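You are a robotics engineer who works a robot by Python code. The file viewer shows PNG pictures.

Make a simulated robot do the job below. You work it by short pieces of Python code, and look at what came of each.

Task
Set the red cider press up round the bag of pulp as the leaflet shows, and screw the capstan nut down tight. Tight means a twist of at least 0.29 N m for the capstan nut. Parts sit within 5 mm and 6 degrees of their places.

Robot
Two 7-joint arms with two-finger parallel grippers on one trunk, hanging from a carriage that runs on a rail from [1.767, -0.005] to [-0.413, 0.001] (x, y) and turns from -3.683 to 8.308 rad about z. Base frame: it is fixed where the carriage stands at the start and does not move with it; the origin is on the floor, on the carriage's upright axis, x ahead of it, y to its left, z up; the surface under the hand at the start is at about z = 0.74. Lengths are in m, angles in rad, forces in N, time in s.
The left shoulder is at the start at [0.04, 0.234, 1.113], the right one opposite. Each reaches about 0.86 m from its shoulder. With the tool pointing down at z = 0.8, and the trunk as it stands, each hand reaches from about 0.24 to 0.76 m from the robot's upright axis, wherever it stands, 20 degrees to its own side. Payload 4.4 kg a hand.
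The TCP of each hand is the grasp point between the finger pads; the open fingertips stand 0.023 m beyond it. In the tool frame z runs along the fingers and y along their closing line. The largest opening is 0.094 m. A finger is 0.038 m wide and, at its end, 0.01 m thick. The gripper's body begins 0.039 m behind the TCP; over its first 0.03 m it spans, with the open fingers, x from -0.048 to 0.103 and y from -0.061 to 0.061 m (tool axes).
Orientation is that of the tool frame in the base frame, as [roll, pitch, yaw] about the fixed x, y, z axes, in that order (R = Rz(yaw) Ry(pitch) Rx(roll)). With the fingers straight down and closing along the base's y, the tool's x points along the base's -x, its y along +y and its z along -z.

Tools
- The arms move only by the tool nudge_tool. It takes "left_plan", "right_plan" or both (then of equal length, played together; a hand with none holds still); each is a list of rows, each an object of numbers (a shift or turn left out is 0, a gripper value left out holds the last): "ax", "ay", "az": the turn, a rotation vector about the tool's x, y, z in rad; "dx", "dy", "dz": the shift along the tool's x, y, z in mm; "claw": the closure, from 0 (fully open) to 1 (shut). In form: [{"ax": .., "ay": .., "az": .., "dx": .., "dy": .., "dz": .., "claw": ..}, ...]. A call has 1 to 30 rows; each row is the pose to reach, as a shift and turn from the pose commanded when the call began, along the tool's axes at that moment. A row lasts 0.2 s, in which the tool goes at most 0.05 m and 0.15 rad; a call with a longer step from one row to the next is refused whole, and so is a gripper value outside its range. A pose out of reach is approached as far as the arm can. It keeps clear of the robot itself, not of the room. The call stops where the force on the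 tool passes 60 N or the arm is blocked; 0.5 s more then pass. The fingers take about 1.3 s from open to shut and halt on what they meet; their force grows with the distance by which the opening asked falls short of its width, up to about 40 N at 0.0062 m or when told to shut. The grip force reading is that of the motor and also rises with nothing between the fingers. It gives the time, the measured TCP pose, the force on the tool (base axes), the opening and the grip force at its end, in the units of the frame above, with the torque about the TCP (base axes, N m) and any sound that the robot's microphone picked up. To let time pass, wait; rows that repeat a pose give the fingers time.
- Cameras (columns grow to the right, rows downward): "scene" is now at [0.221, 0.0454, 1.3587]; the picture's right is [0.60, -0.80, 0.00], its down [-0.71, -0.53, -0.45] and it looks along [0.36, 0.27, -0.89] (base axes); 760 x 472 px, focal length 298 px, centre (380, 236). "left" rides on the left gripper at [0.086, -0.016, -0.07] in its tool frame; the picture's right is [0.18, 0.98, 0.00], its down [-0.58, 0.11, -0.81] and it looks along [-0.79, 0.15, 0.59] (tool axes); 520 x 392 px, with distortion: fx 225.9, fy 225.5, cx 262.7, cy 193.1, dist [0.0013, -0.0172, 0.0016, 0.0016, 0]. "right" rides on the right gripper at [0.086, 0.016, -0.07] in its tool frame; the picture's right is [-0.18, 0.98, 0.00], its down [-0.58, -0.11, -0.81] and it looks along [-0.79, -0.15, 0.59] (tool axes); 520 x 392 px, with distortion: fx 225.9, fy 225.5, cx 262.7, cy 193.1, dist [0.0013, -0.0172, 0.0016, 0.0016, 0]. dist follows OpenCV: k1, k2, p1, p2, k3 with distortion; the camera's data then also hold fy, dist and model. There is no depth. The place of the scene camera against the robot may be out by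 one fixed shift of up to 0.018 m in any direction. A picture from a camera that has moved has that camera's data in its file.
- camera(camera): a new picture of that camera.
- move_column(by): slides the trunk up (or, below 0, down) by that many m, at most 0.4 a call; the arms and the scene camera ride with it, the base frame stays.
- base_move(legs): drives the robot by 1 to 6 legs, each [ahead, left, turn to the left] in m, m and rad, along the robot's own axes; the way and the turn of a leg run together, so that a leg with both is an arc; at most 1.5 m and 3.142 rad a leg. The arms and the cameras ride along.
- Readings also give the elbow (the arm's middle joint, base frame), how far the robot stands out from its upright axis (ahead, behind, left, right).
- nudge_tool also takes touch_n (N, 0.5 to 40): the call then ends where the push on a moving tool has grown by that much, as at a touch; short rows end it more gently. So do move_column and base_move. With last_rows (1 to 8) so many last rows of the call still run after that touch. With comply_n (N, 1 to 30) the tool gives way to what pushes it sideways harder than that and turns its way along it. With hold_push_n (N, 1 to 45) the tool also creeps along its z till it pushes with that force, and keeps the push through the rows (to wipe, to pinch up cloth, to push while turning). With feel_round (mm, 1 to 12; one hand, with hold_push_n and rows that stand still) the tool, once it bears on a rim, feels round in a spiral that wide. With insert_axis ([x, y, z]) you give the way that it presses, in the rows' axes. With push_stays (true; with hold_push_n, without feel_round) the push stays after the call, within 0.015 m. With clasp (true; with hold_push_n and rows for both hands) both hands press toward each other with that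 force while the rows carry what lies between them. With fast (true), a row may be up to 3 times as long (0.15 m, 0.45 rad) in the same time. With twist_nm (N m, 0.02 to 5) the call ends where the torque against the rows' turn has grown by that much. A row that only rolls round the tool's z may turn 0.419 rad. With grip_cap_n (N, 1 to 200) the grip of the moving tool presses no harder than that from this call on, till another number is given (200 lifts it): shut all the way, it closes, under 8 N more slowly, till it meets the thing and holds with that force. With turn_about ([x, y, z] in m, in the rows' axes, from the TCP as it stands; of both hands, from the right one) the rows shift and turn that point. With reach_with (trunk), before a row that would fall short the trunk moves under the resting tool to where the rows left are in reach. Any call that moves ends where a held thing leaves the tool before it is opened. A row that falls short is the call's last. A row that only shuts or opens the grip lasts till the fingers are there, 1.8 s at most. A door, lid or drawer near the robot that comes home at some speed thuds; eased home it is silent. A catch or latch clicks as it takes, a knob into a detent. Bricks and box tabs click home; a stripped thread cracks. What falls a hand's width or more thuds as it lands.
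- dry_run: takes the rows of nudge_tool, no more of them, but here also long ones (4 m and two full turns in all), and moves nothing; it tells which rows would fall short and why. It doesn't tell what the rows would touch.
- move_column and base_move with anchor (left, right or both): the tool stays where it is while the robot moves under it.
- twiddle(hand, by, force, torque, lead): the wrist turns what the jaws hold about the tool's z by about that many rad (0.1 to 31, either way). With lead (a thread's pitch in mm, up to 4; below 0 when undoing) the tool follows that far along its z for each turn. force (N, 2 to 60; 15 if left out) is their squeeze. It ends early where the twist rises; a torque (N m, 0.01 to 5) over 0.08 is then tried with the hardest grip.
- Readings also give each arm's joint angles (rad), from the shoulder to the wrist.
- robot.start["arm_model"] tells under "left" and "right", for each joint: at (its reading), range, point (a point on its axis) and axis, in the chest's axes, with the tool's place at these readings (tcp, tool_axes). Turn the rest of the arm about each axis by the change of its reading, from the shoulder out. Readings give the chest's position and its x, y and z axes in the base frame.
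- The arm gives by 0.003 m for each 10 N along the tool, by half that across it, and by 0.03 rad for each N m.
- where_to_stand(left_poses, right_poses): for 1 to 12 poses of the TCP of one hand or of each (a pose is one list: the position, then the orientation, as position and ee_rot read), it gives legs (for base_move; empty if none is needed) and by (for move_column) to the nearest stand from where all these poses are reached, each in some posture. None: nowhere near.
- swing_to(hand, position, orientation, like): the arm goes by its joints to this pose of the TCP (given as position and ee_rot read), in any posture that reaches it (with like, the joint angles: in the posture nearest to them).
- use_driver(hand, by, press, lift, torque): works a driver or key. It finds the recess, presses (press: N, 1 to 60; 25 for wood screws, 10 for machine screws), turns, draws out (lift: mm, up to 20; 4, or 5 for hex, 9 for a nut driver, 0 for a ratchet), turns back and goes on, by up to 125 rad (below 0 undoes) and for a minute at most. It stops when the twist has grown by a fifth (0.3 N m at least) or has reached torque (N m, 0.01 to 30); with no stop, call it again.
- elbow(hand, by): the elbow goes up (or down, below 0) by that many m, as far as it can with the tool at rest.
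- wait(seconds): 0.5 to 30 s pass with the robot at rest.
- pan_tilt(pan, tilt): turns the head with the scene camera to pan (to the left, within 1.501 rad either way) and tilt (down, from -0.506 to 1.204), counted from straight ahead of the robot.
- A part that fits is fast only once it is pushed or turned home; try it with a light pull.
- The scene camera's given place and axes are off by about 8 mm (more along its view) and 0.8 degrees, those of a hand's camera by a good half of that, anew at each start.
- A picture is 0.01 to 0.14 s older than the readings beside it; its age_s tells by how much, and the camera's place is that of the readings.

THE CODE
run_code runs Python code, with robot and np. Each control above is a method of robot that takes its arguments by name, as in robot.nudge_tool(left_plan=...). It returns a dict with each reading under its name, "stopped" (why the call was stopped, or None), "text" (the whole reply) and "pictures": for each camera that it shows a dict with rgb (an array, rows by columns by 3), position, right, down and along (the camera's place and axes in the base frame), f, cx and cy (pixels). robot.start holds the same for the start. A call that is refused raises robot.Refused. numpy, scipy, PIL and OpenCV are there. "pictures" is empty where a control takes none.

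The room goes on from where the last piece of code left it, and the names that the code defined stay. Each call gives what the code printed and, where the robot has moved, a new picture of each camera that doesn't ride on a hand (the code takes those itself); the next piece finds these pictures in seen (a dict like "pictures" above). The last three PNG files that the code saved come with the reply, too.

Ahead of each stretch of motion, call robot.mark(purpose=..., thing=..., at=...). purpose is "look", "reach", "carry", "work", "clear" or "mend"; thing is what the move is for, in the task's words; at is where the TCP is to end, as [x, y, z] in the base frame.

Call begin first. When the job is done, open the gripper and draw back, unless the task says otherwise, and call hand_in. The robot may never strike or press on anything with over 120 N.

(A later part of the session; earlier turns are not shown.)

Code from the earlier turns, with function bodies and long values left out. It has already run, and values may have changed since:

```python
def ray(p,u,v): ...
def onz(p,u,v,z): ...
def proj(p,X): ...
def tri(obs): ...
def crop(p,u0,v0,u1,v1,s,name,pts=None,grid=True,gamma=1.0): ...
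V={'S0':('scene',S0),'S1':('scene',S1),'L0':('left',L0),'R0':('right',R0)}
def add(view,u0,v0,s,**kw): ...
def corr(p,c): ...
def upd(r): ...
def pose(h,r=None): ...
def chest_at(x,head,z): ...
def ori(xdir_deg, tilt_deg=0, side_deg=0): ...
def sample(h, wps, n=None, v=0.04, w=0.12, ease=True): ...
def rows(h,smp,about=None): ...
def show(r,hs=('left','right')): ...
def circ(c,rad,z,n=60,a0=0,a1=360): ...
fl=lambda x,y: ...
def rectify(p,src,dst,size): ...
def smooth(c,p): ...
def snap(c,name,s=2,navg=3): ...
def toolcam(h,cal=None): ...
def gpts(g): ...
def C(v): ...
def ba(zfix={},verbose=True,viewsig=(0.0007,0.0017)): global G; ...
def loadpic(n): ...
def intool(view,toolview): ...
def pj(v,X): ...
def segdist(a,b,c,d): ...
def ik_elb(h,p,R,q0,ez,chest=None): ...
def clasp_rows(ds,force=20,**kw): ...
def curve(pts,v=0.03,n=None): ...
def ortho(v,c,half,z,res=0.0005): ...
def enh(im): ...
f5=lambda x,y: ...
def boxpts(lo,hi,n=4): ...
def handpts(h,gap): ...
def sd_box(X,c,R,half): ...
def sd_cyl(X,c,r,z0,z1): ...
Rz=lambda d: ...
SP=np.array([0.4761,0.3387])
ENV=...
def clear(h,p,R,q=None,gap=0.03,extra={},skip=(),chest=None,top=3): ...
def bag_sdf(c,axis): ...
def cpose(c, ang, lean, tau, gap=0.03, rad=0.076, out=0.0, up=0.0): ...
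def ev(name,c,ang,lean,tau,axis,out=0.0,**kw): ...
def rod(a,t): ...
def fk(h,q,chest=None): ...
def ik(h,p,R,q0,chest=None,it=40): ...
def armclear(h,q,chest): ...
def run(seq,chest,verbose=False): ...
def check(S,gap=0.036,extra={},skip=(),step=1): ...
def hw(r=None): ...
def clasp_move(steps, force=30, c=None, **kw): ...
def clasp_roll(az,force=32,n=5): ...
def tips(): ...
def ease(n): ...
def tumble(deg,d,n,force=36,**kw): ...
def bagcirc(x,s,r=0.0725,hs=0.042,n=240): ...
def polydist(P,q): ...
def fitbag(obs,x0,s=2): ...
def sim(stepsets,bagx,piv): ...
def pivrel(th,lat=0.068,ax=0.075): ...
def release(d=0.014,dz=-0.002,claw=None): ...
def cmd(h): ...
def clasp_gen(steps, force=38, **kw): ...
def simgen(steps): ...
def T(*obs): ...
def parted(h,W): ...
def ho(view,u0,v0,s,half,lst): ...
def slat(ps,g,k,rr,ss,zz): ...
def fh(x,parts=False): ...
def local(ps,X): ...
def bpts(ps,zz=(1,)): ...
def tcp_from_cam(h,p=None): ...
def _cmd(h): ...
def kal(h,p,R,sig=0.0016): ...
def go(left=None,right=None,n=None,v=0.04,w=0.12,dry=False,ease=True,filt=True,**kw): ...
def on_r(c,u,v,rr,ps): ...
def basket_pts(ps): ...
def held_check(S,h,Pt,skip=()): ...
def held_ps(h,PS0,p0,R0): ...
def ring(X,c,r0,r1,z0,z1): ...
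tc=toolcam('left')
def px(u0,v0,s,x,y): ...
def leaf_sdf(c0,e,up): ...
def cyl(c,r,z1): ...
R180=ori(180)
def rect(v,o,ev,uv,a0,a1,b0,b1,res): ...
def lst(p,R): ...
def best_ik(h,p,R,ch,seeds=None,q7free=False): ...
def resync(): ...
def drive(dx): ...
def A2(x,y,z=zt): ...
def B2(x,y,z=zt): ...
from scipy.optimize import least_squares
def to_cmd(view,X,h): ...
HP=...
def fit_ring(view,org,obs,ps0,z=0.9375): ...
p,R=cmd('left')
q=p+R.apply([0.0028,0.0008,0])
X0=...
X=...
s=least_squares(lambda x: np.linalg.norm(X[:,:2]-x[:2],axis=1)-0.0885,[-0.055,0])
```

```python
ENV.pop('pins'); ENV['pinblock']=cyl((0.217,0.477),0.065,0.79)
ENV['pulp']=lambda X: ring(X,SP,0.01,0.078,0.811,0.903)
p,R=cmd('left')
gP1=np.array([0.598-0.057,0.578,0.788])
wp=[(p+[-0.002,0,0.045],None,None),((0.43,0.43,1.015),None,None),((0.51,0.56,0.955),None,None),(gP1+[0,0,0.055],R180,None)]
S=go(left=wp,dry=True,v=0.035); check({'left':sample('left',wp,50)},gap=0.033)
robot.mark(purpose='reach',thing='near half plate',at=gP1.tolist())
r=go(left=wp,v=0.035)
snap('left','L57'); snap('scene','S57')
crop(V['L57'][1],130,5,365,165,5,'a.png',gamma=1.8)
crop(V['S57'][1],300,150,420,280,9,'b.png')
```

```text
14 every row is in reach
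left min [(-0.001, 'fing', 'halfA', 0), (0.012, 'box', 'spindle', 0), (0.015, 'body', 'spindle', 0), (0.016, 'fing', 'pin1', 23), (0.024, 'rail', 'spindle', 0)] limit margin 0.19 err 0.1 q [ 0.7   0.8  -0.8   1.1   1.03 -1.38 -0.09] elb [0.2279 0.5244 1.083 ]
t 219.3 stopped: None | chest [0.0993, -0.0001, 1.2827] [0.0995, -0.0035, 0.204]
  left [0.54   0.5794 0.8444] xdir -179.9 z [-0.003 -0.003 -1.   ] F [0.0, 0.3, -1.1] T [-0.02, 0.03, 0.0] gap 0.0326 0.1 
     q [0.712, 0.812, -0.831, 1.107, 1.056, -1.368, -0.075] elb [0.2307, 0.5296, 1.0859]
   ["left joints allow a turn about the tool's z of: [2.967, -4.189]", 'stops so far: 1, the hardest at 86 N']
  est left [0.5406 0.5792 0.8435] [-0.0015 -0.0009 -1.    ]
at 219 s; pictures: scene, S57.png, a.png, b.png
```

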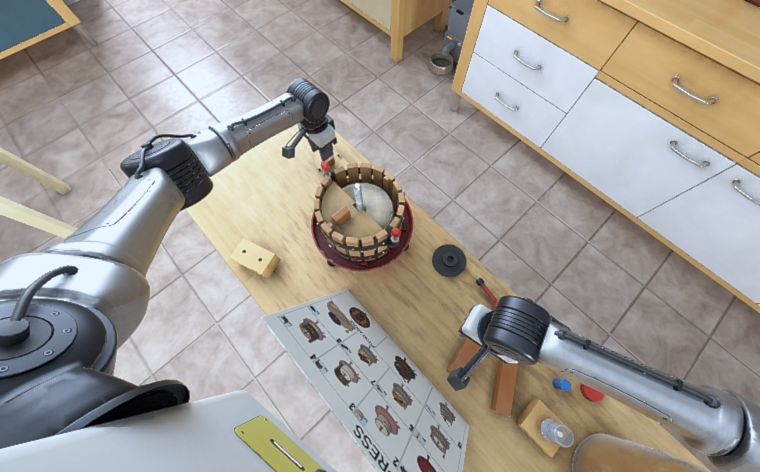

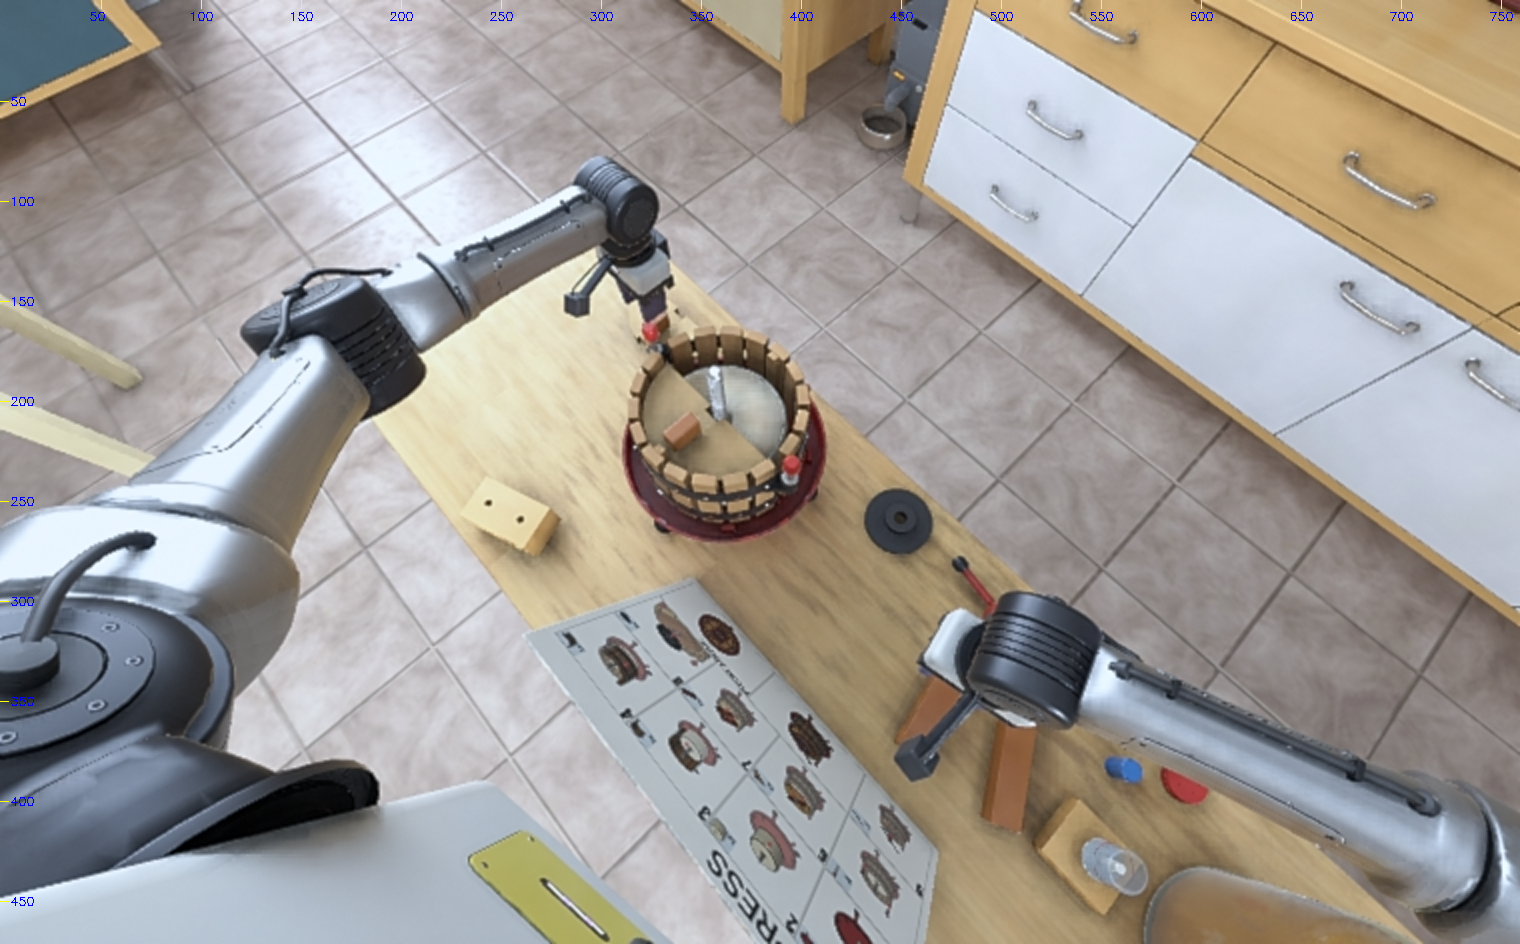

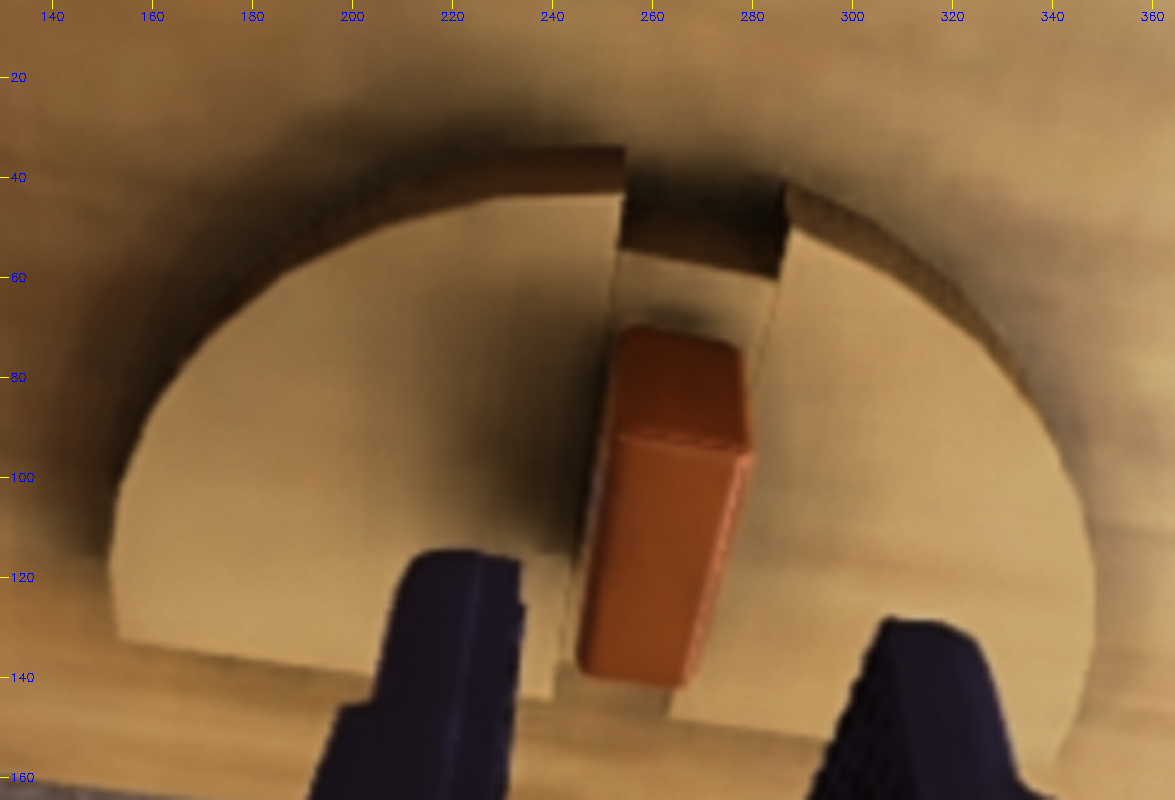

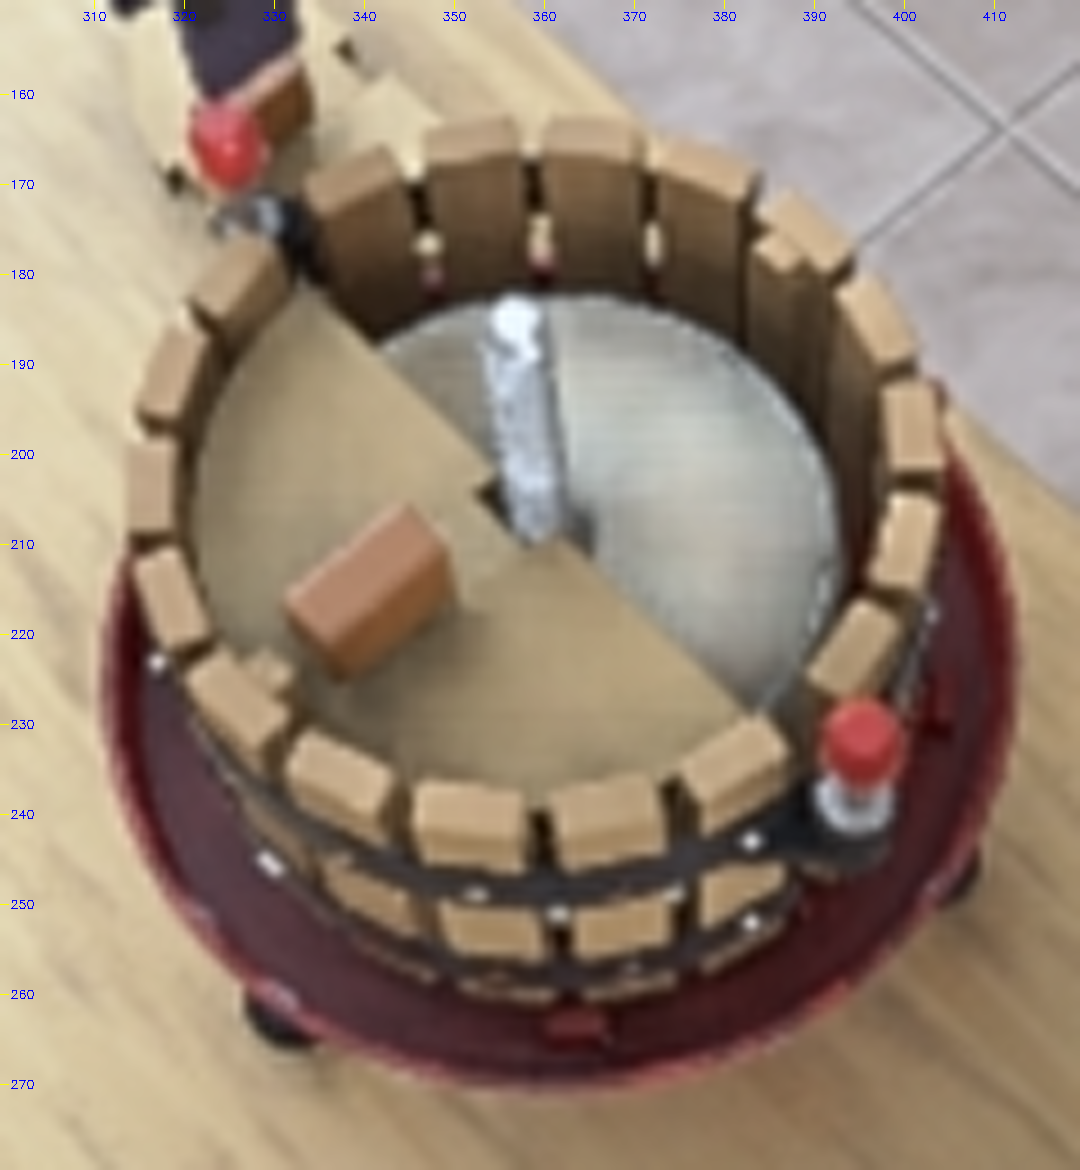

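```python
c=C('L57')
def A3(x,y,z=0.753): return onz(c,*px(130,5,5,x,y),z)
arc=np.array([A3(*a) for a in ((121,640),(110,565),(120,485),(152,408),(207,338),(283,274),(385,226),(497,197),(623,194),(789,225),(890,277),(978,343),(1040,418),(1080,497),(1095,575),(1092,660),(1075,725))])
s=least_squares(lambda x: np.linalg.norm(arc[:,:2]-x[:2],axis=1)-x[2],[0.598,0.578,0.085]); print('circle',s.x,np.round(s.fun*1000,1))
edge=np.array([A3(*a) for a in ((121,640),(370,676),(552,699),(669,717),(820,737))])
kk=np.polyfit(edge[:,1],edge[:,0],1); print('edge slope deg',np.degrees(kk[0]),np.polyval(kk,s.x[1]))
print([A3(*a).round(4).tolist() for a in ((623,194),(789,225),(618,249),(777,281),(552,699),(669,717))])
print([A3(*a,0.778).round(4).tolist() for a in ((608,432),(755,455),(688,690),(576,673))])
cP1=to_cmd('L57',np.r_[s.x[:2],0.753],'left'); psi=180-np.degrees(kk[0]); print(cP1,psi)
RP1=ori(psi); gP1=np.r_[cP1[:2]+0.057*RP1.apply([1,0,0])[:2],0.788]; print(gP1)
assert np.linalg.norm(gP1[:2]-[0.541,0.578])<0.006 and abs(psi-180)<3
r=go(left=[(gP1+[0,0,0.025],RP1,None),(gP1,RP1,0.68)],n=5)
r=go(left=[(cmd('left')[0],None,1.0)],n=1,ease=False)
snap('left','L58'); crop(V['L58'][1],110,50,390,220,4,'a.png',gamma=1.6)
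```

```text
circle [0.6007 0.58   0.085 ] [-0.6 -0.   0.2  0.3  0.1  0.2  0.   0.1 -0.1  0.2 -0.3 -0.2 -0.2 -0.  -0.2  0.   0.5]
edge slope deg -0.228805878352795 0.5989053807508201
[[0.5164, 0.5691, 0.753], [0.516, 0.59, 0.753], [0.5228, 0.5695, 0.753], [0.5227, 0.5903, 0.753], [0.5987, 0.5693, 0.753], [0.599, 0.5908, 0.753]]
[[0.5332, 0.5705, 0.778], [0.5328, 0.5887, 0.778], [0.571, 0.5882, 0.778], [0.5709, 0.5714, 0.778]]
[0.601  0.5795 0.7528] 180.2288058783528
[0.544  0.5792 0.788 ]
t 220.9 stopped: None | chest [0.0993, -0.0001, 1.2827] [0.0995, -0.0035, 0.204]
  left [0.5437 0.5777 0.7906] xdir -179.9 z [ 0.004  0.005 -1.   ] F [0.7, -0.3, 0.0] T [0.03, 0.01, 0.02] gap 0.0303 0.1 
     q [0.703, 0.712, -0.841, 0.911, 1.023, -1.255, -0.157] elb [0.2466, 0.5004, 1.0694]
   ["left joints allow a turn about the tool's z of: [2.793, -3.316]", 'stops so far: 1, the hardest at 86 N']
  est left [0.5441 0.5787 0.7889] [ 0.0018  0.0023 -1.    ]
t 221.9 stopped: None | chest [0.0993, -0.0001, 1.2827] [0.0995, -0.0035, 0.204]
  left [0.5437 0.5776 0.7905] xdir -179.9 z [ 0.004  0.005 -1.   ] F [-0.7, 0.2, 0.2] T [0.03, -0.01, -0.03] gap 0.017 39.4 
     q [0.703, 0.712, -0.841, 0.911, 1.023, -1.255, -0.157] elb [0.2466, 0.5004, 1.0694]
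   ["left joints allow a turn about the tool's z of: [2.793, -3.316]", 'stops so far: 1, the hardest at 86 N']
  est left [0.5441 0.5784 0.7892] [ 0.0026  0.0034 -1.    ]
at 222 s; pictures: scene, L58.png, a.png
```

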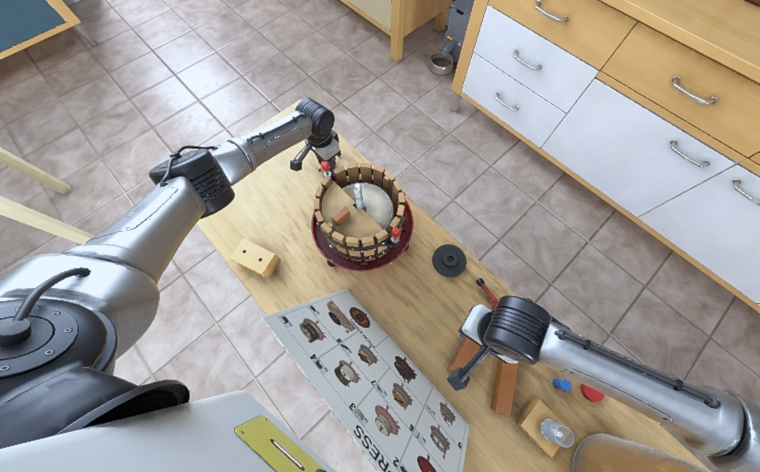

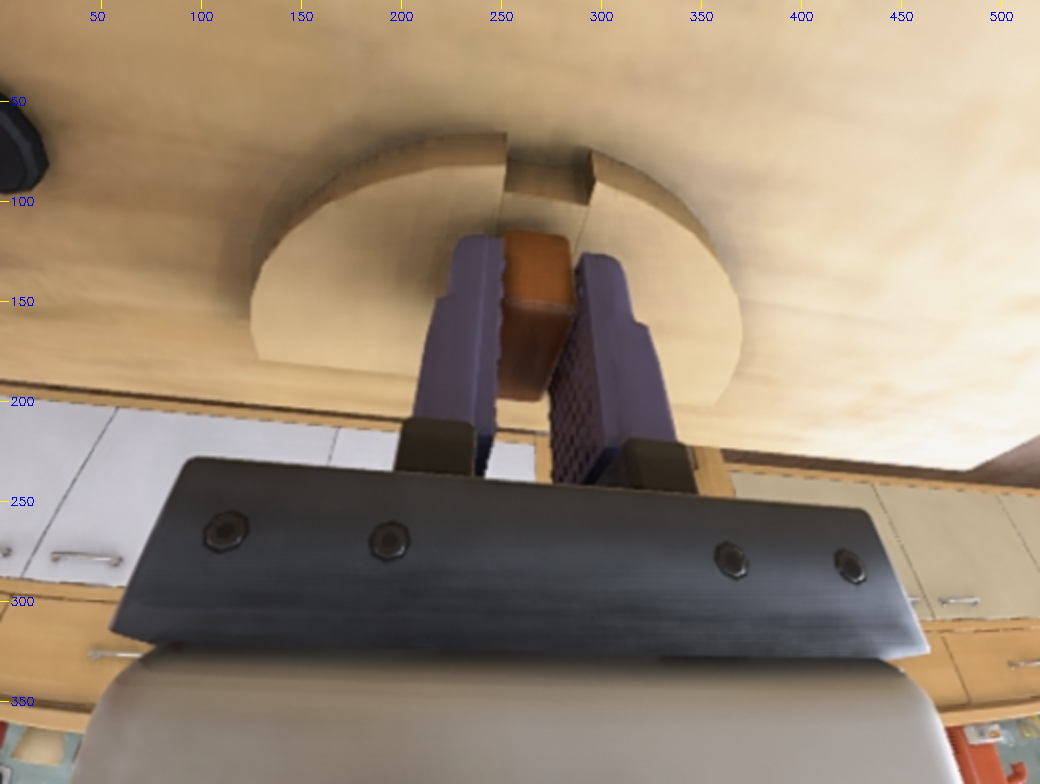

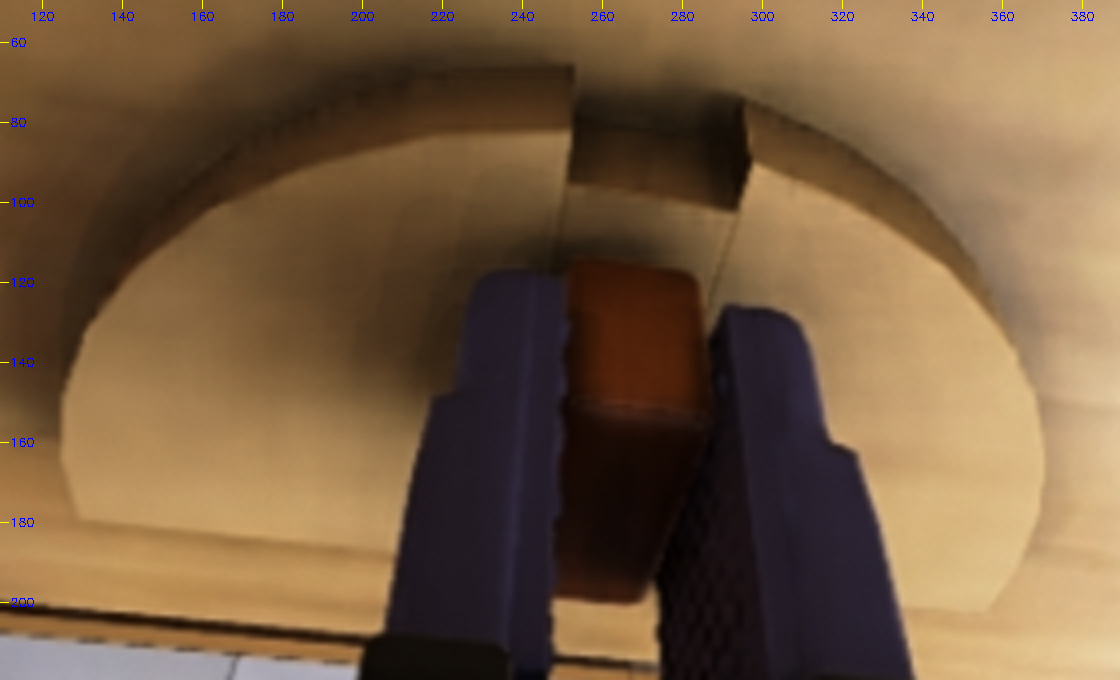

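```python
for zz in (0.035,0.036,0.037):
    arc=np.array([onz(tc,*px(110,50,4,*a),zz) for a in ((80,519),(62,455),(64,395),(86,332),(140,262),(212,208),(315,165),(435,134),(571,130),(753,162),(850,207),(942,265),(998,330),(1032,400),(1043,470),(1030,545),(988,612))])
    s=least_squares(lambda x: np.linalg.norm(arc[:,:2]-x[:2],axis=1)-x[2],[-0.055,0,0.085]); print(zz,'circle',s.x,np.abs(s.fun).max().round(4),arc[[0,-1,8,9]].round(4).tolist())
HP1=HP+[-0.002,0,0.004]
p,R=cmd('left'); R0_=ori(0)
tP=np.array([0.477+0.057,0.3398,0.953]); hovP=tP+[0.011,0,0.046]
wp=[(p+[0,0.003,0.04],None,None),((0.555,0.595,0.93),ori(140),None),((0.585,0.52,1.02),ori(70),None),((0.58,0.37,1.022),ori(8),None),(hovP,R0_,None)]
S=go(left=wp,dry=True,v=0.035,w=0.125); S2={'left':sample('left',wp,90,0.035,0.125)}; check(S2,gap=0.018); held_check(S2,'left',HP1,skip=('table',))
```

```text
0.035 circle [-0.0553 -0.      0.0842] 0.0004 [[-0.0541, -0.0839, 0.035], [-0.052, 0.0846, 0.035], [0.0285, -0.0108, 0.035], [0.0286, 0.0103, 0.035]]
0.036 circle [-0.0566  0.0002  0.0851] 0.0004 [[-0.0554, -0.0846, 0.036], [-0.0533, 0.0856, 0.036], [0.028, -0.0107, 0.036], [0.0281, 0.0106, 0.036]]
0.037 circle [-0.058   0.0003  0.0859] 0.0005 [[-0.0568, -0.0853, 0.037], [-0.0547, 0.0866, 0.037], [0.0274, -0.0107, 0.037], [0.0276, 0.0109, 0.037]]
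29 every row is in reach
left min [(0.032, 'fing', 'table', 0), (0.039, 'fing', 'halfA', 89), (0.044, 'fing', 'spindle', 89), (0.049, 'hold', 'spindle', 89), (0.051, 'rail', 'spindle', 89)] limit margin 0.32 err 0.1 q [ 1.01  0.79 -1.15  1.81  1.2  -1.66 -2.43] elb [0.2797 0.5302 1.1432]
[('spindle', (0.0094, 89)), ('halfA', (0.0115, 89)), ('pin1', (0.02, 75)), ('pin2', (0.0219, 89)), ('pulp', (0.0465, 89)), ('tray', (0.0503, 13))]
at 222 s; pictures: scene
```

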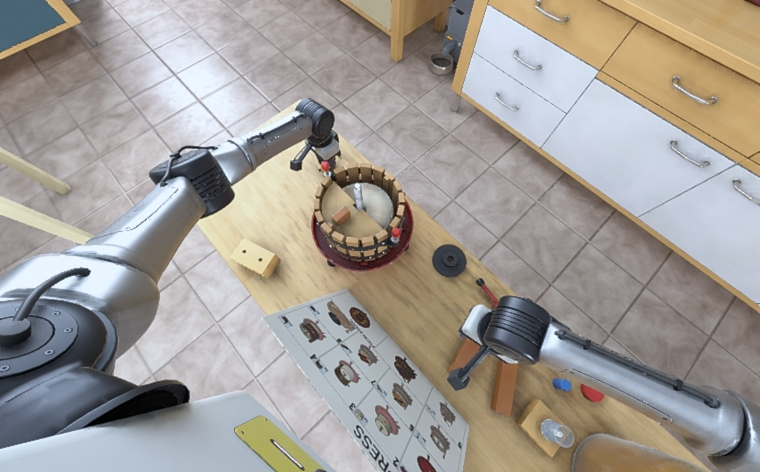

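```python
hovP=tP+[0.009,0,0.042]
wp[-1]=(hovP,R0_,None)
robot.mark(purpose='carry',thing='near half plate',at=tP.tolist())
r=go(left=wp,v=0.035,w=0.125)
snap('left','L59'); snap('scene','S59')
crop(V['L59'][1],100,20,400,260,4,'a.png')
crop(V['S59'][1],300,150,420,280,9,'b.png')
```

```text
t 228.1 stopped: None | chest [0.0987, -0.0008, 1.2817] [0.0995, -0.0035, 0.204]
  left [0.5427 0.3408 0.9956] xdir 0.2 z [-0.002 -0.006 -1.   ] F [0.1, 0.0, -0.2] T [0.01, -0.03, -0.02] gap 0.017 39.9 
     q [0.995, 0.796, -1.134, 1.815, 1.197, -1.66, -2.436] elb [0.276, 0.5306, 1.1374]
   ["left joints allow a turn about the tool's z of: [0.524, -5.585]", 'stops so far: 1, the hardest at 86 N']
  est left [0.5431 0.341  0.9949] [-0.0012 -0.0042 -1.    ]
at 228 s; pictures: scene, S59.png, a.png, b.png
```

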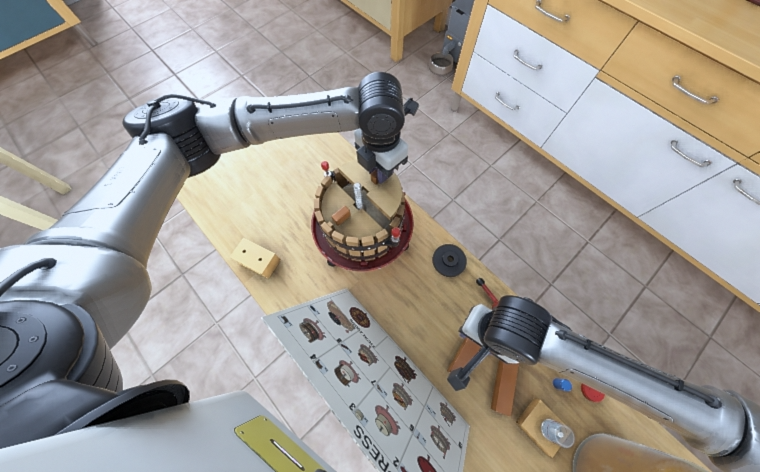

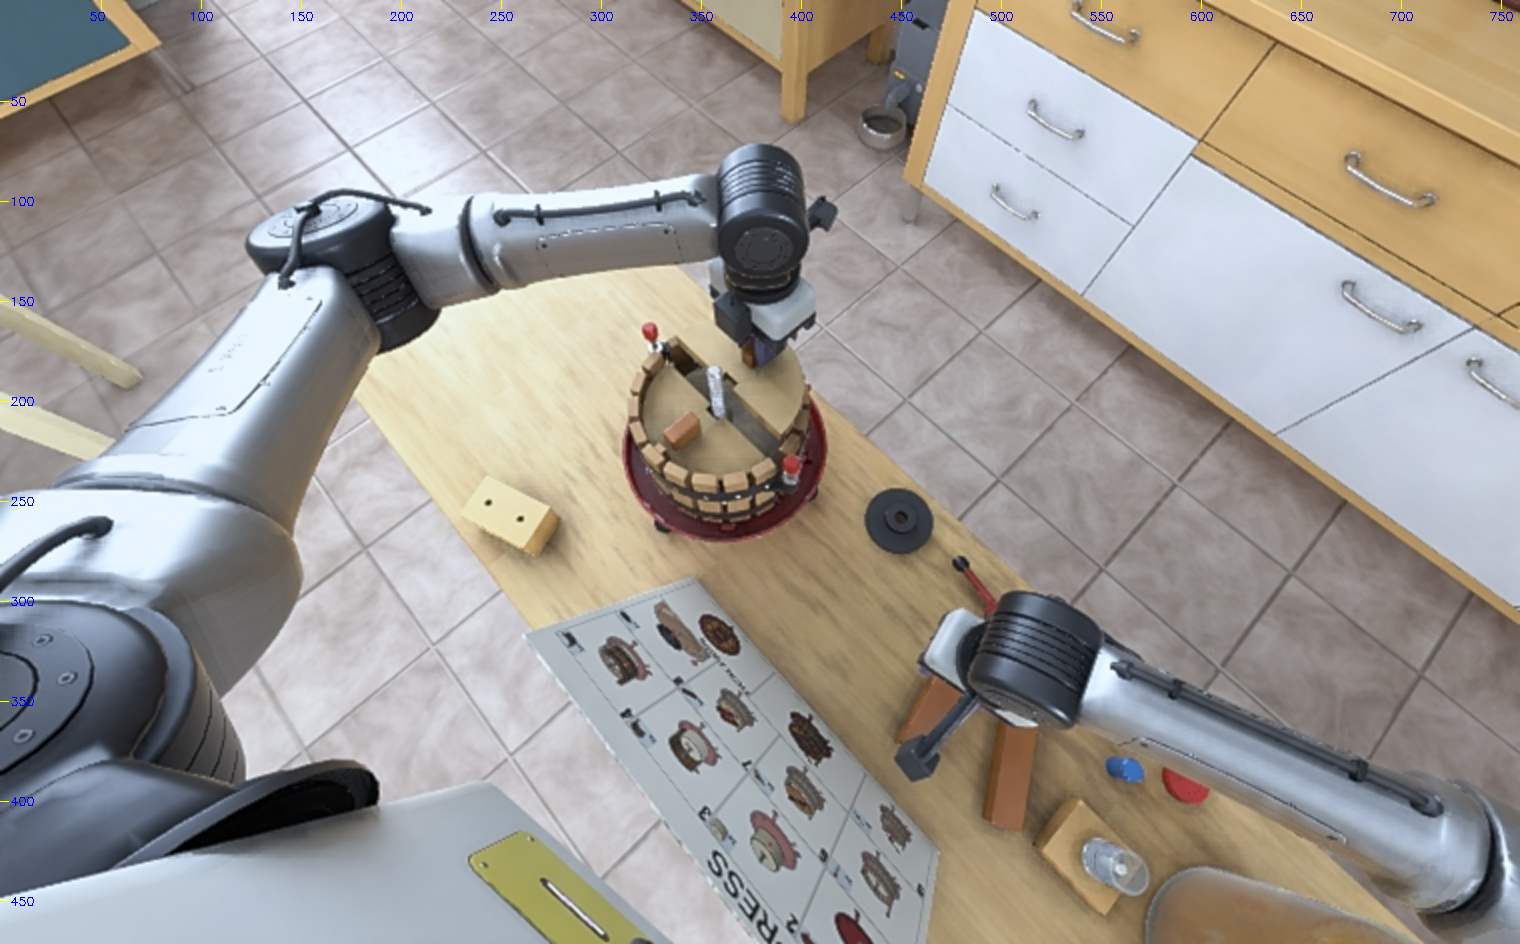

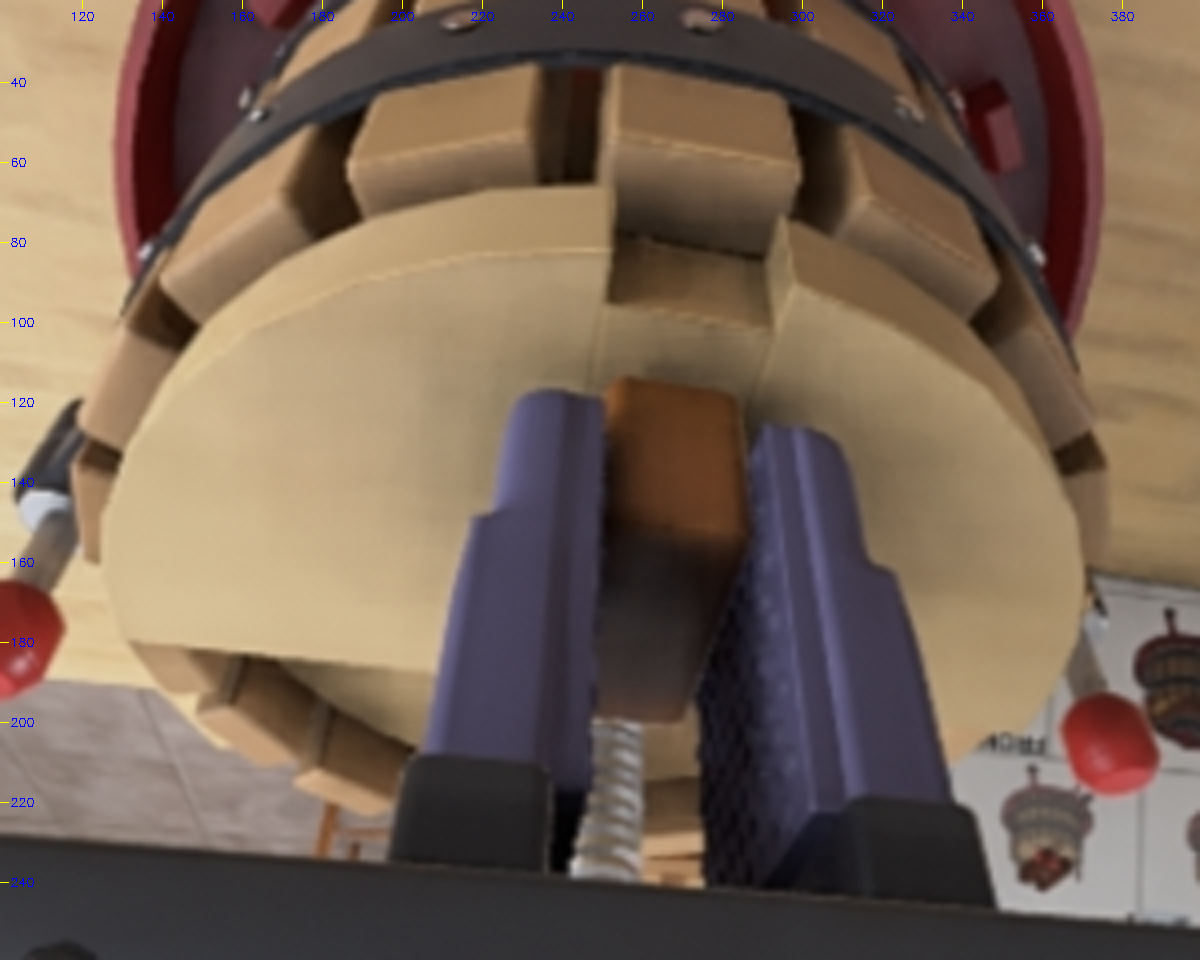

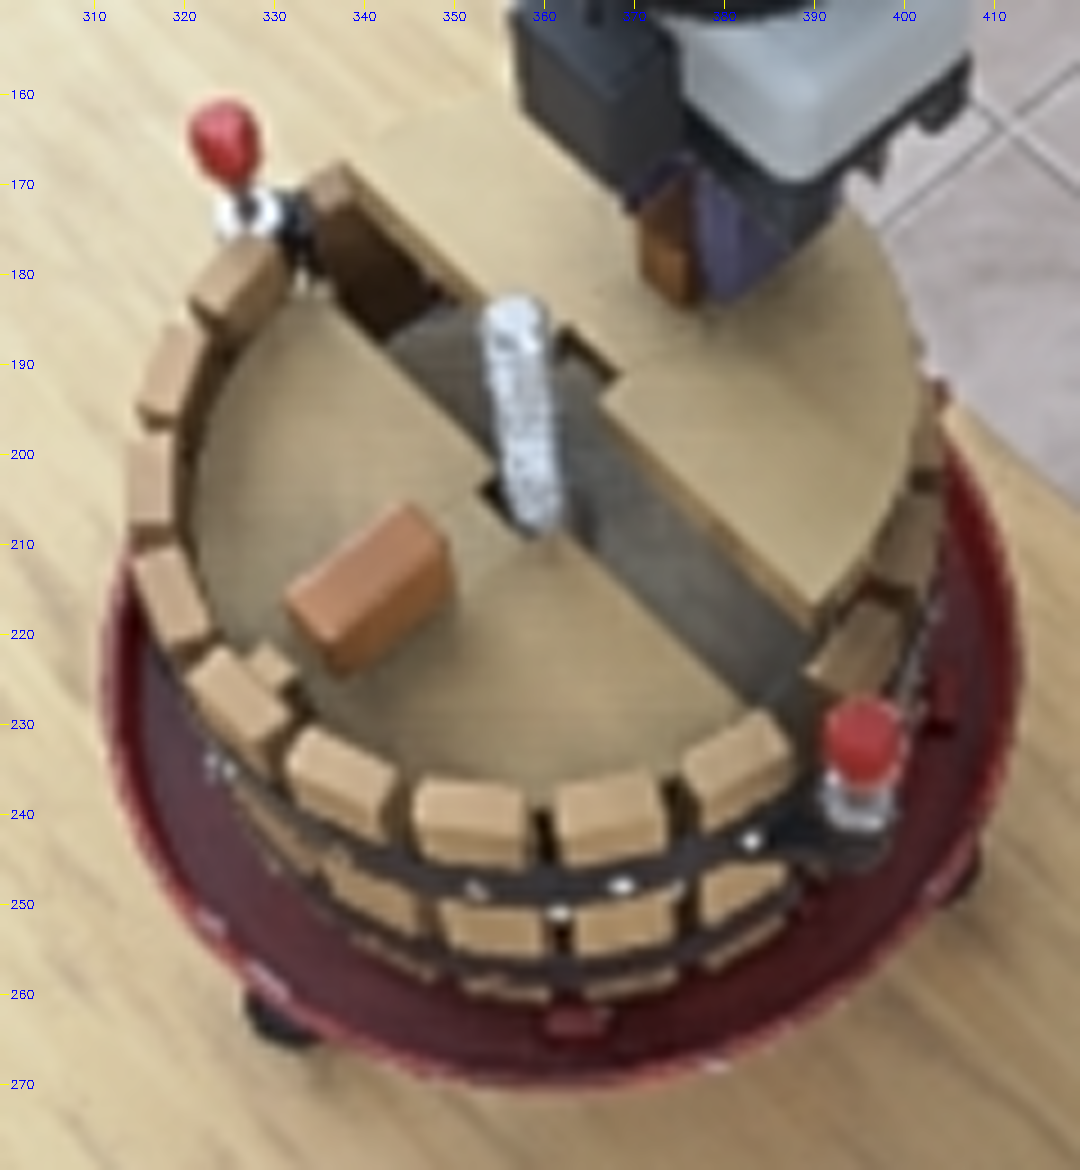

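```python
o53=((601,66),(829,110),(524,66),(308,108),(897,152),(1048,245),(237,157),(102,243))
o59=((609,133),(800,169),(536,133),(346,163),(858,196),(999,283),(283,200),(160,283))
X53=np.array([onz(tc,*px(100,20,4,*a),0.046) for a in o53]); 
for zz in (0.054,0.056,0.058):
    X=np.array([onz(tc,*px(100,20,4,*a),zz) for a in o59])
    A=X53[:,:2]-[-0.0565,-0.0001]
    def f(t):
        M=np.array([[np.cos(t[2]),-np.sin(t[2])],[np.sin(t[2]),np.cos(t[2])]]); return (A@M.T+t[:2]-X[:,:2]).ravel()
    s=least_squares(f,[-0.066,0,0]); print(zz,s.x[:2],np.degrees(s.x[2]),np.sqrt((s.fun**2).mean()).round(5),'inner',[onz(tc,*px(100,20,4,*a),zz).round(4).tolist() for a in ((640,236),(765,258))],'mid',((X[0]+X[1])/2).round(4))
print((X53[0]+X53[1])/2, np.linalg.norm(A,axis=1))
```

```text
0.054 [-0.0658  0.0012] 0.011991642575025161 0.00069 inner [[0.0212, -0.0064, 0.054], [0.0213, 0.0106, 0.054]] mid [ 0.0329 -0.0003  0.054 ]
0.056 [-0.0667  0.0012] 0.011996194400416582 0.00046 inner [[0.0202, -0.0062, 0.056], [0.0203, 0.0111, 0.056]] mid [ 0.0321 -0.      0.056 ]
0.058 [-0.0676  0.0012] 0.011994206434956368 0.00058 inner [[0.0192, -0.006, 0.058], [0.0194, 0.0115, 0.058]] mid [0.0313 0.0002 0.058 ]
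[ 0.0426 -0.0017  0.046 ] [0.0999 0.0999 0.0999 0.1    0.0987 0.0996 0.0985 0.0999]
at 228 s; pictures: none, as the robot has not moved
```

```python
p,R=cmd('left')
q=p+R.apply([-0.0111,0.0007,0]); print(q)
r=go(left=[(np.r_[q[:2],p[2]-0.002],R0_,None),(np.r_[q[:2],p[2]-0.005],R0_,None),(np.r_[q[:2],0.97],R0_,None),(np.r_[q[:2],0.948],R0_,None)],n=14,ease=False,touch_n=4)
snap('left','L60'); snap('scene','S60')
crop(V['L60'][1],100,20,400,260,4,'a.png')
crop(V['S60'][1],300,150,420,280,9,'b.png')
```

```text
[0.532  0.3403 0.995 ]
t 231.6 stopped: stopped in row 14 (left hand): the force on the tool changed by as much as was asked; the commanded pose now lies on the row's line, as far along as the tool got | chest [0.0987, -0.0007, 1.2817] [0.0995, -0.0035, 0.204]
  left [0.5329 0.3408 0.9561] xdir 0.2 z [ 0.003 -0.002 -1.   ] F [-1.0, -0.3, 0.7] T [-0.02, 0.04, -0.01] gap 0.017 39.6 
     q [0.93, 0.803, -1.164, 1.81, 1.136, -1.592, -2.436] elb [0.2668, 0.5298, 1.123]
   ["left joints allow a turn about the tool's z of: [0.524, -5.76]", 'stops so far: 1, the hardest at 86 N', "stopped in row 14 (left hand): the force on the tool changed by as much as was asked; the commanded pose now lies on the row's line, as far along as the tool got"]
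  est left [0.5328 0.3414 0.9553] [ 0.0027 -0.0023 -1.    ]
at 232 s; pictures: scene, S60.png, a.png, b.png
```

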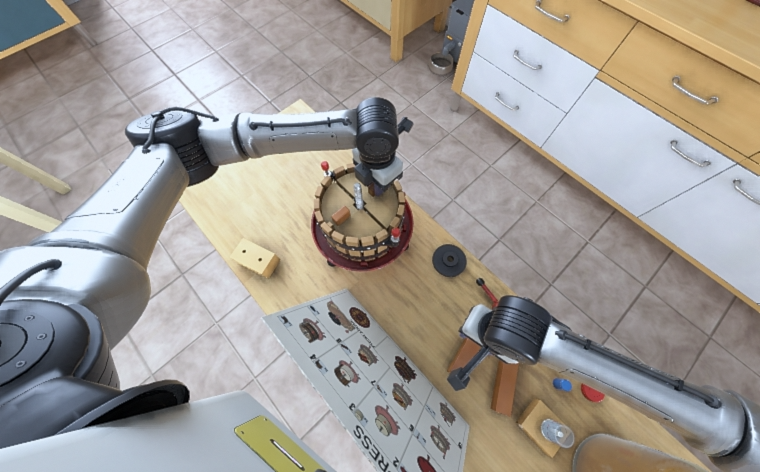

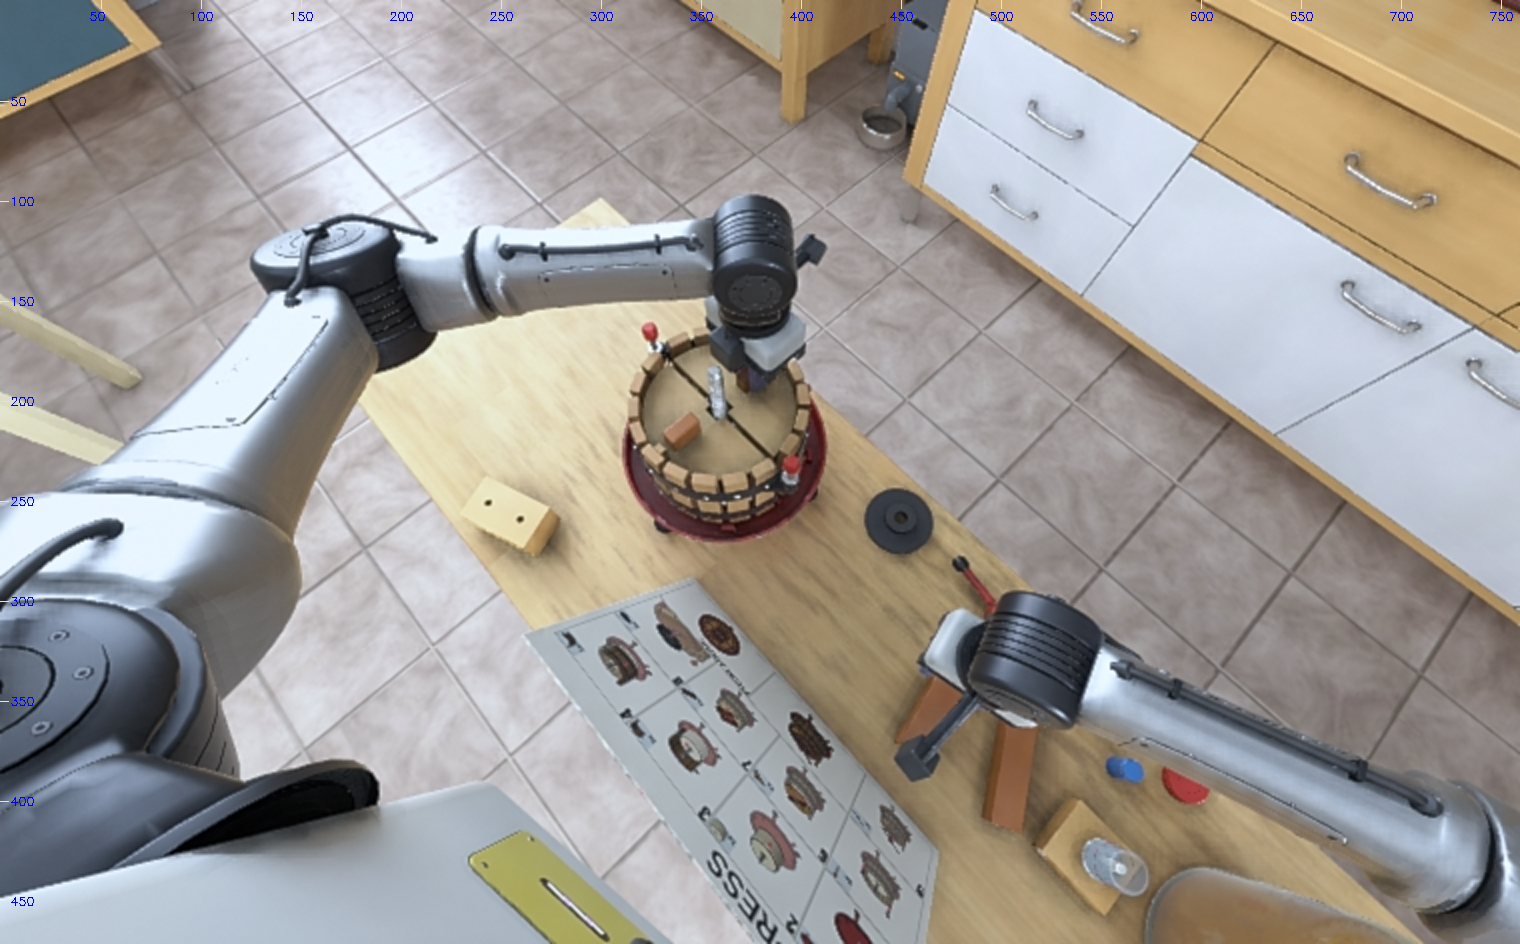

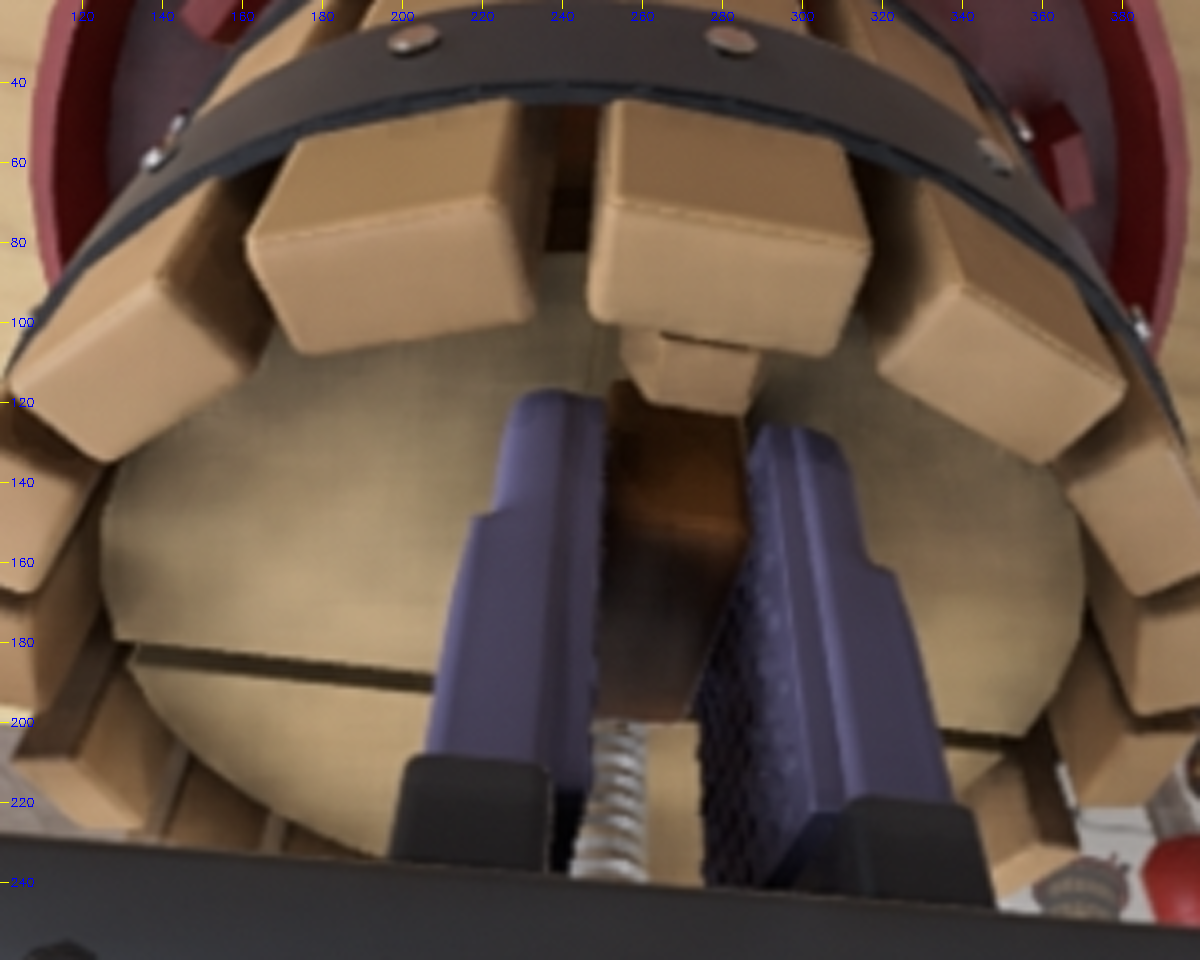

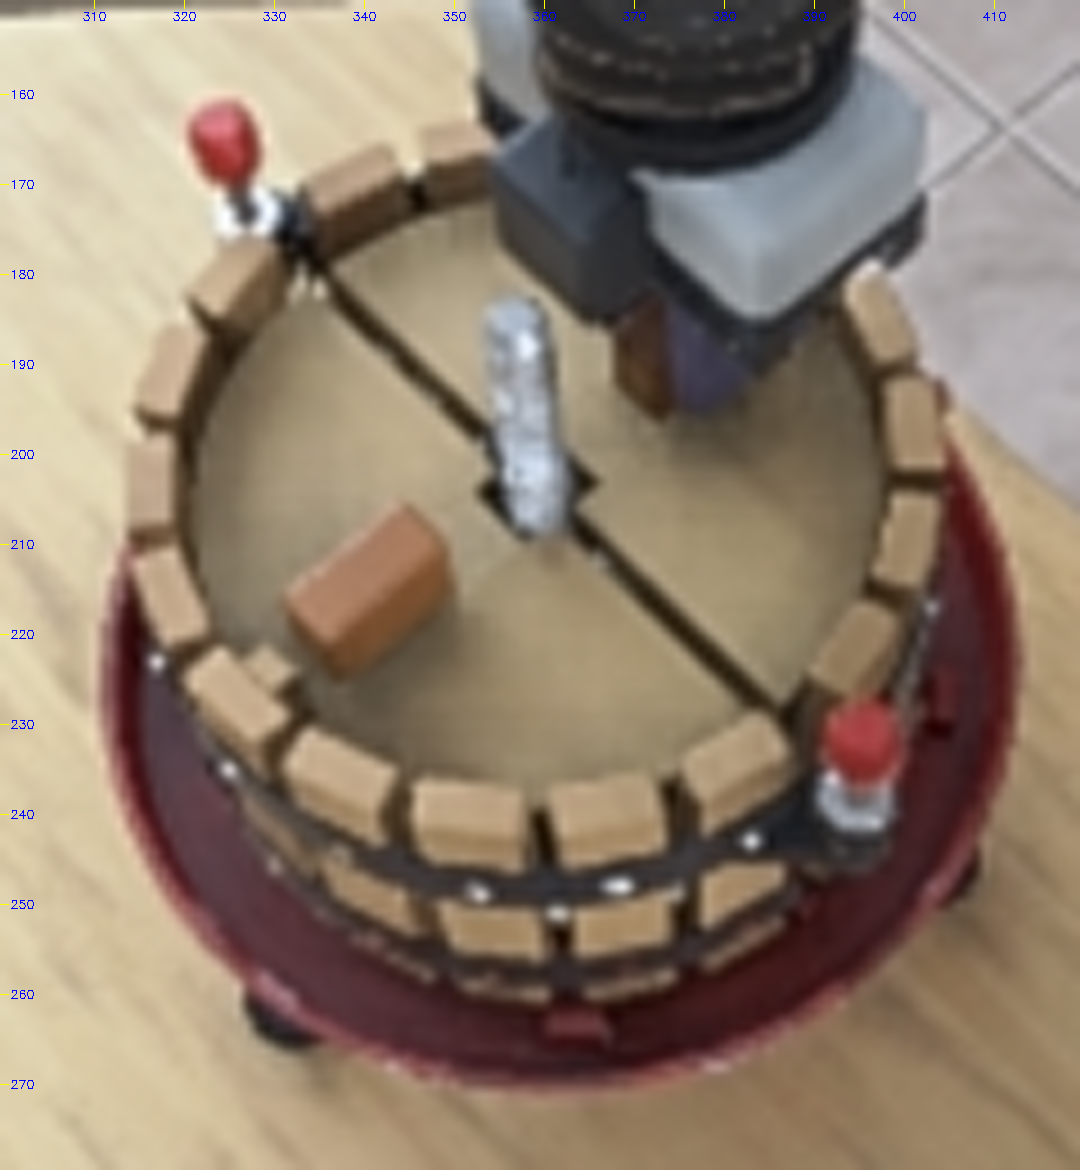

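```python
p,R=cmd('left')
robot.mark(purpose='clear',thing='near half plate',at=(p+[0,0,0.05]).tolist())
r=go(left=[(p+[0,0,-0.001],None,0.65)],n=1,ease=False)
snap('left','L61'); snap('right','R61'); snap('scene','S61')
crop(V['L61'][1],100,20,400,260,4,'a.png')
crop(V['R47'][1],95,0,275,125,6,'b.png')
crop(V['S46'][1],440,300,530,405,10,'c.png')
```

```text
t 232.3 stopped: None | chest [0.0987, -0.0007, 1.2817] [0.0995, -0.0035, 0.204]
  left [0.532  0.3409 0.9551] xdir 0.2 z [ 0.003 -0.002 -1.   ] F [0.4, 0.0, -0.1] T [-0.02, -0.02, -0.03] gap 0.0331 0.0 
     q [0.93, 0.805, -1.164, 1.812, 1.136, -1.59, -2.436] elb [0.2648, 0.5314, 1.1225]
   ["left joints allow a turn about the tool's z of: [0.524, -5.76]", 'stops so far: 1, the hardest at 86 N']
  est left [0.5324 0.3414 0.9547] [ 0.0031 -0.0021 -1.    ]
at 232 s; pictures: scene, a.png, b.png, c.png
```

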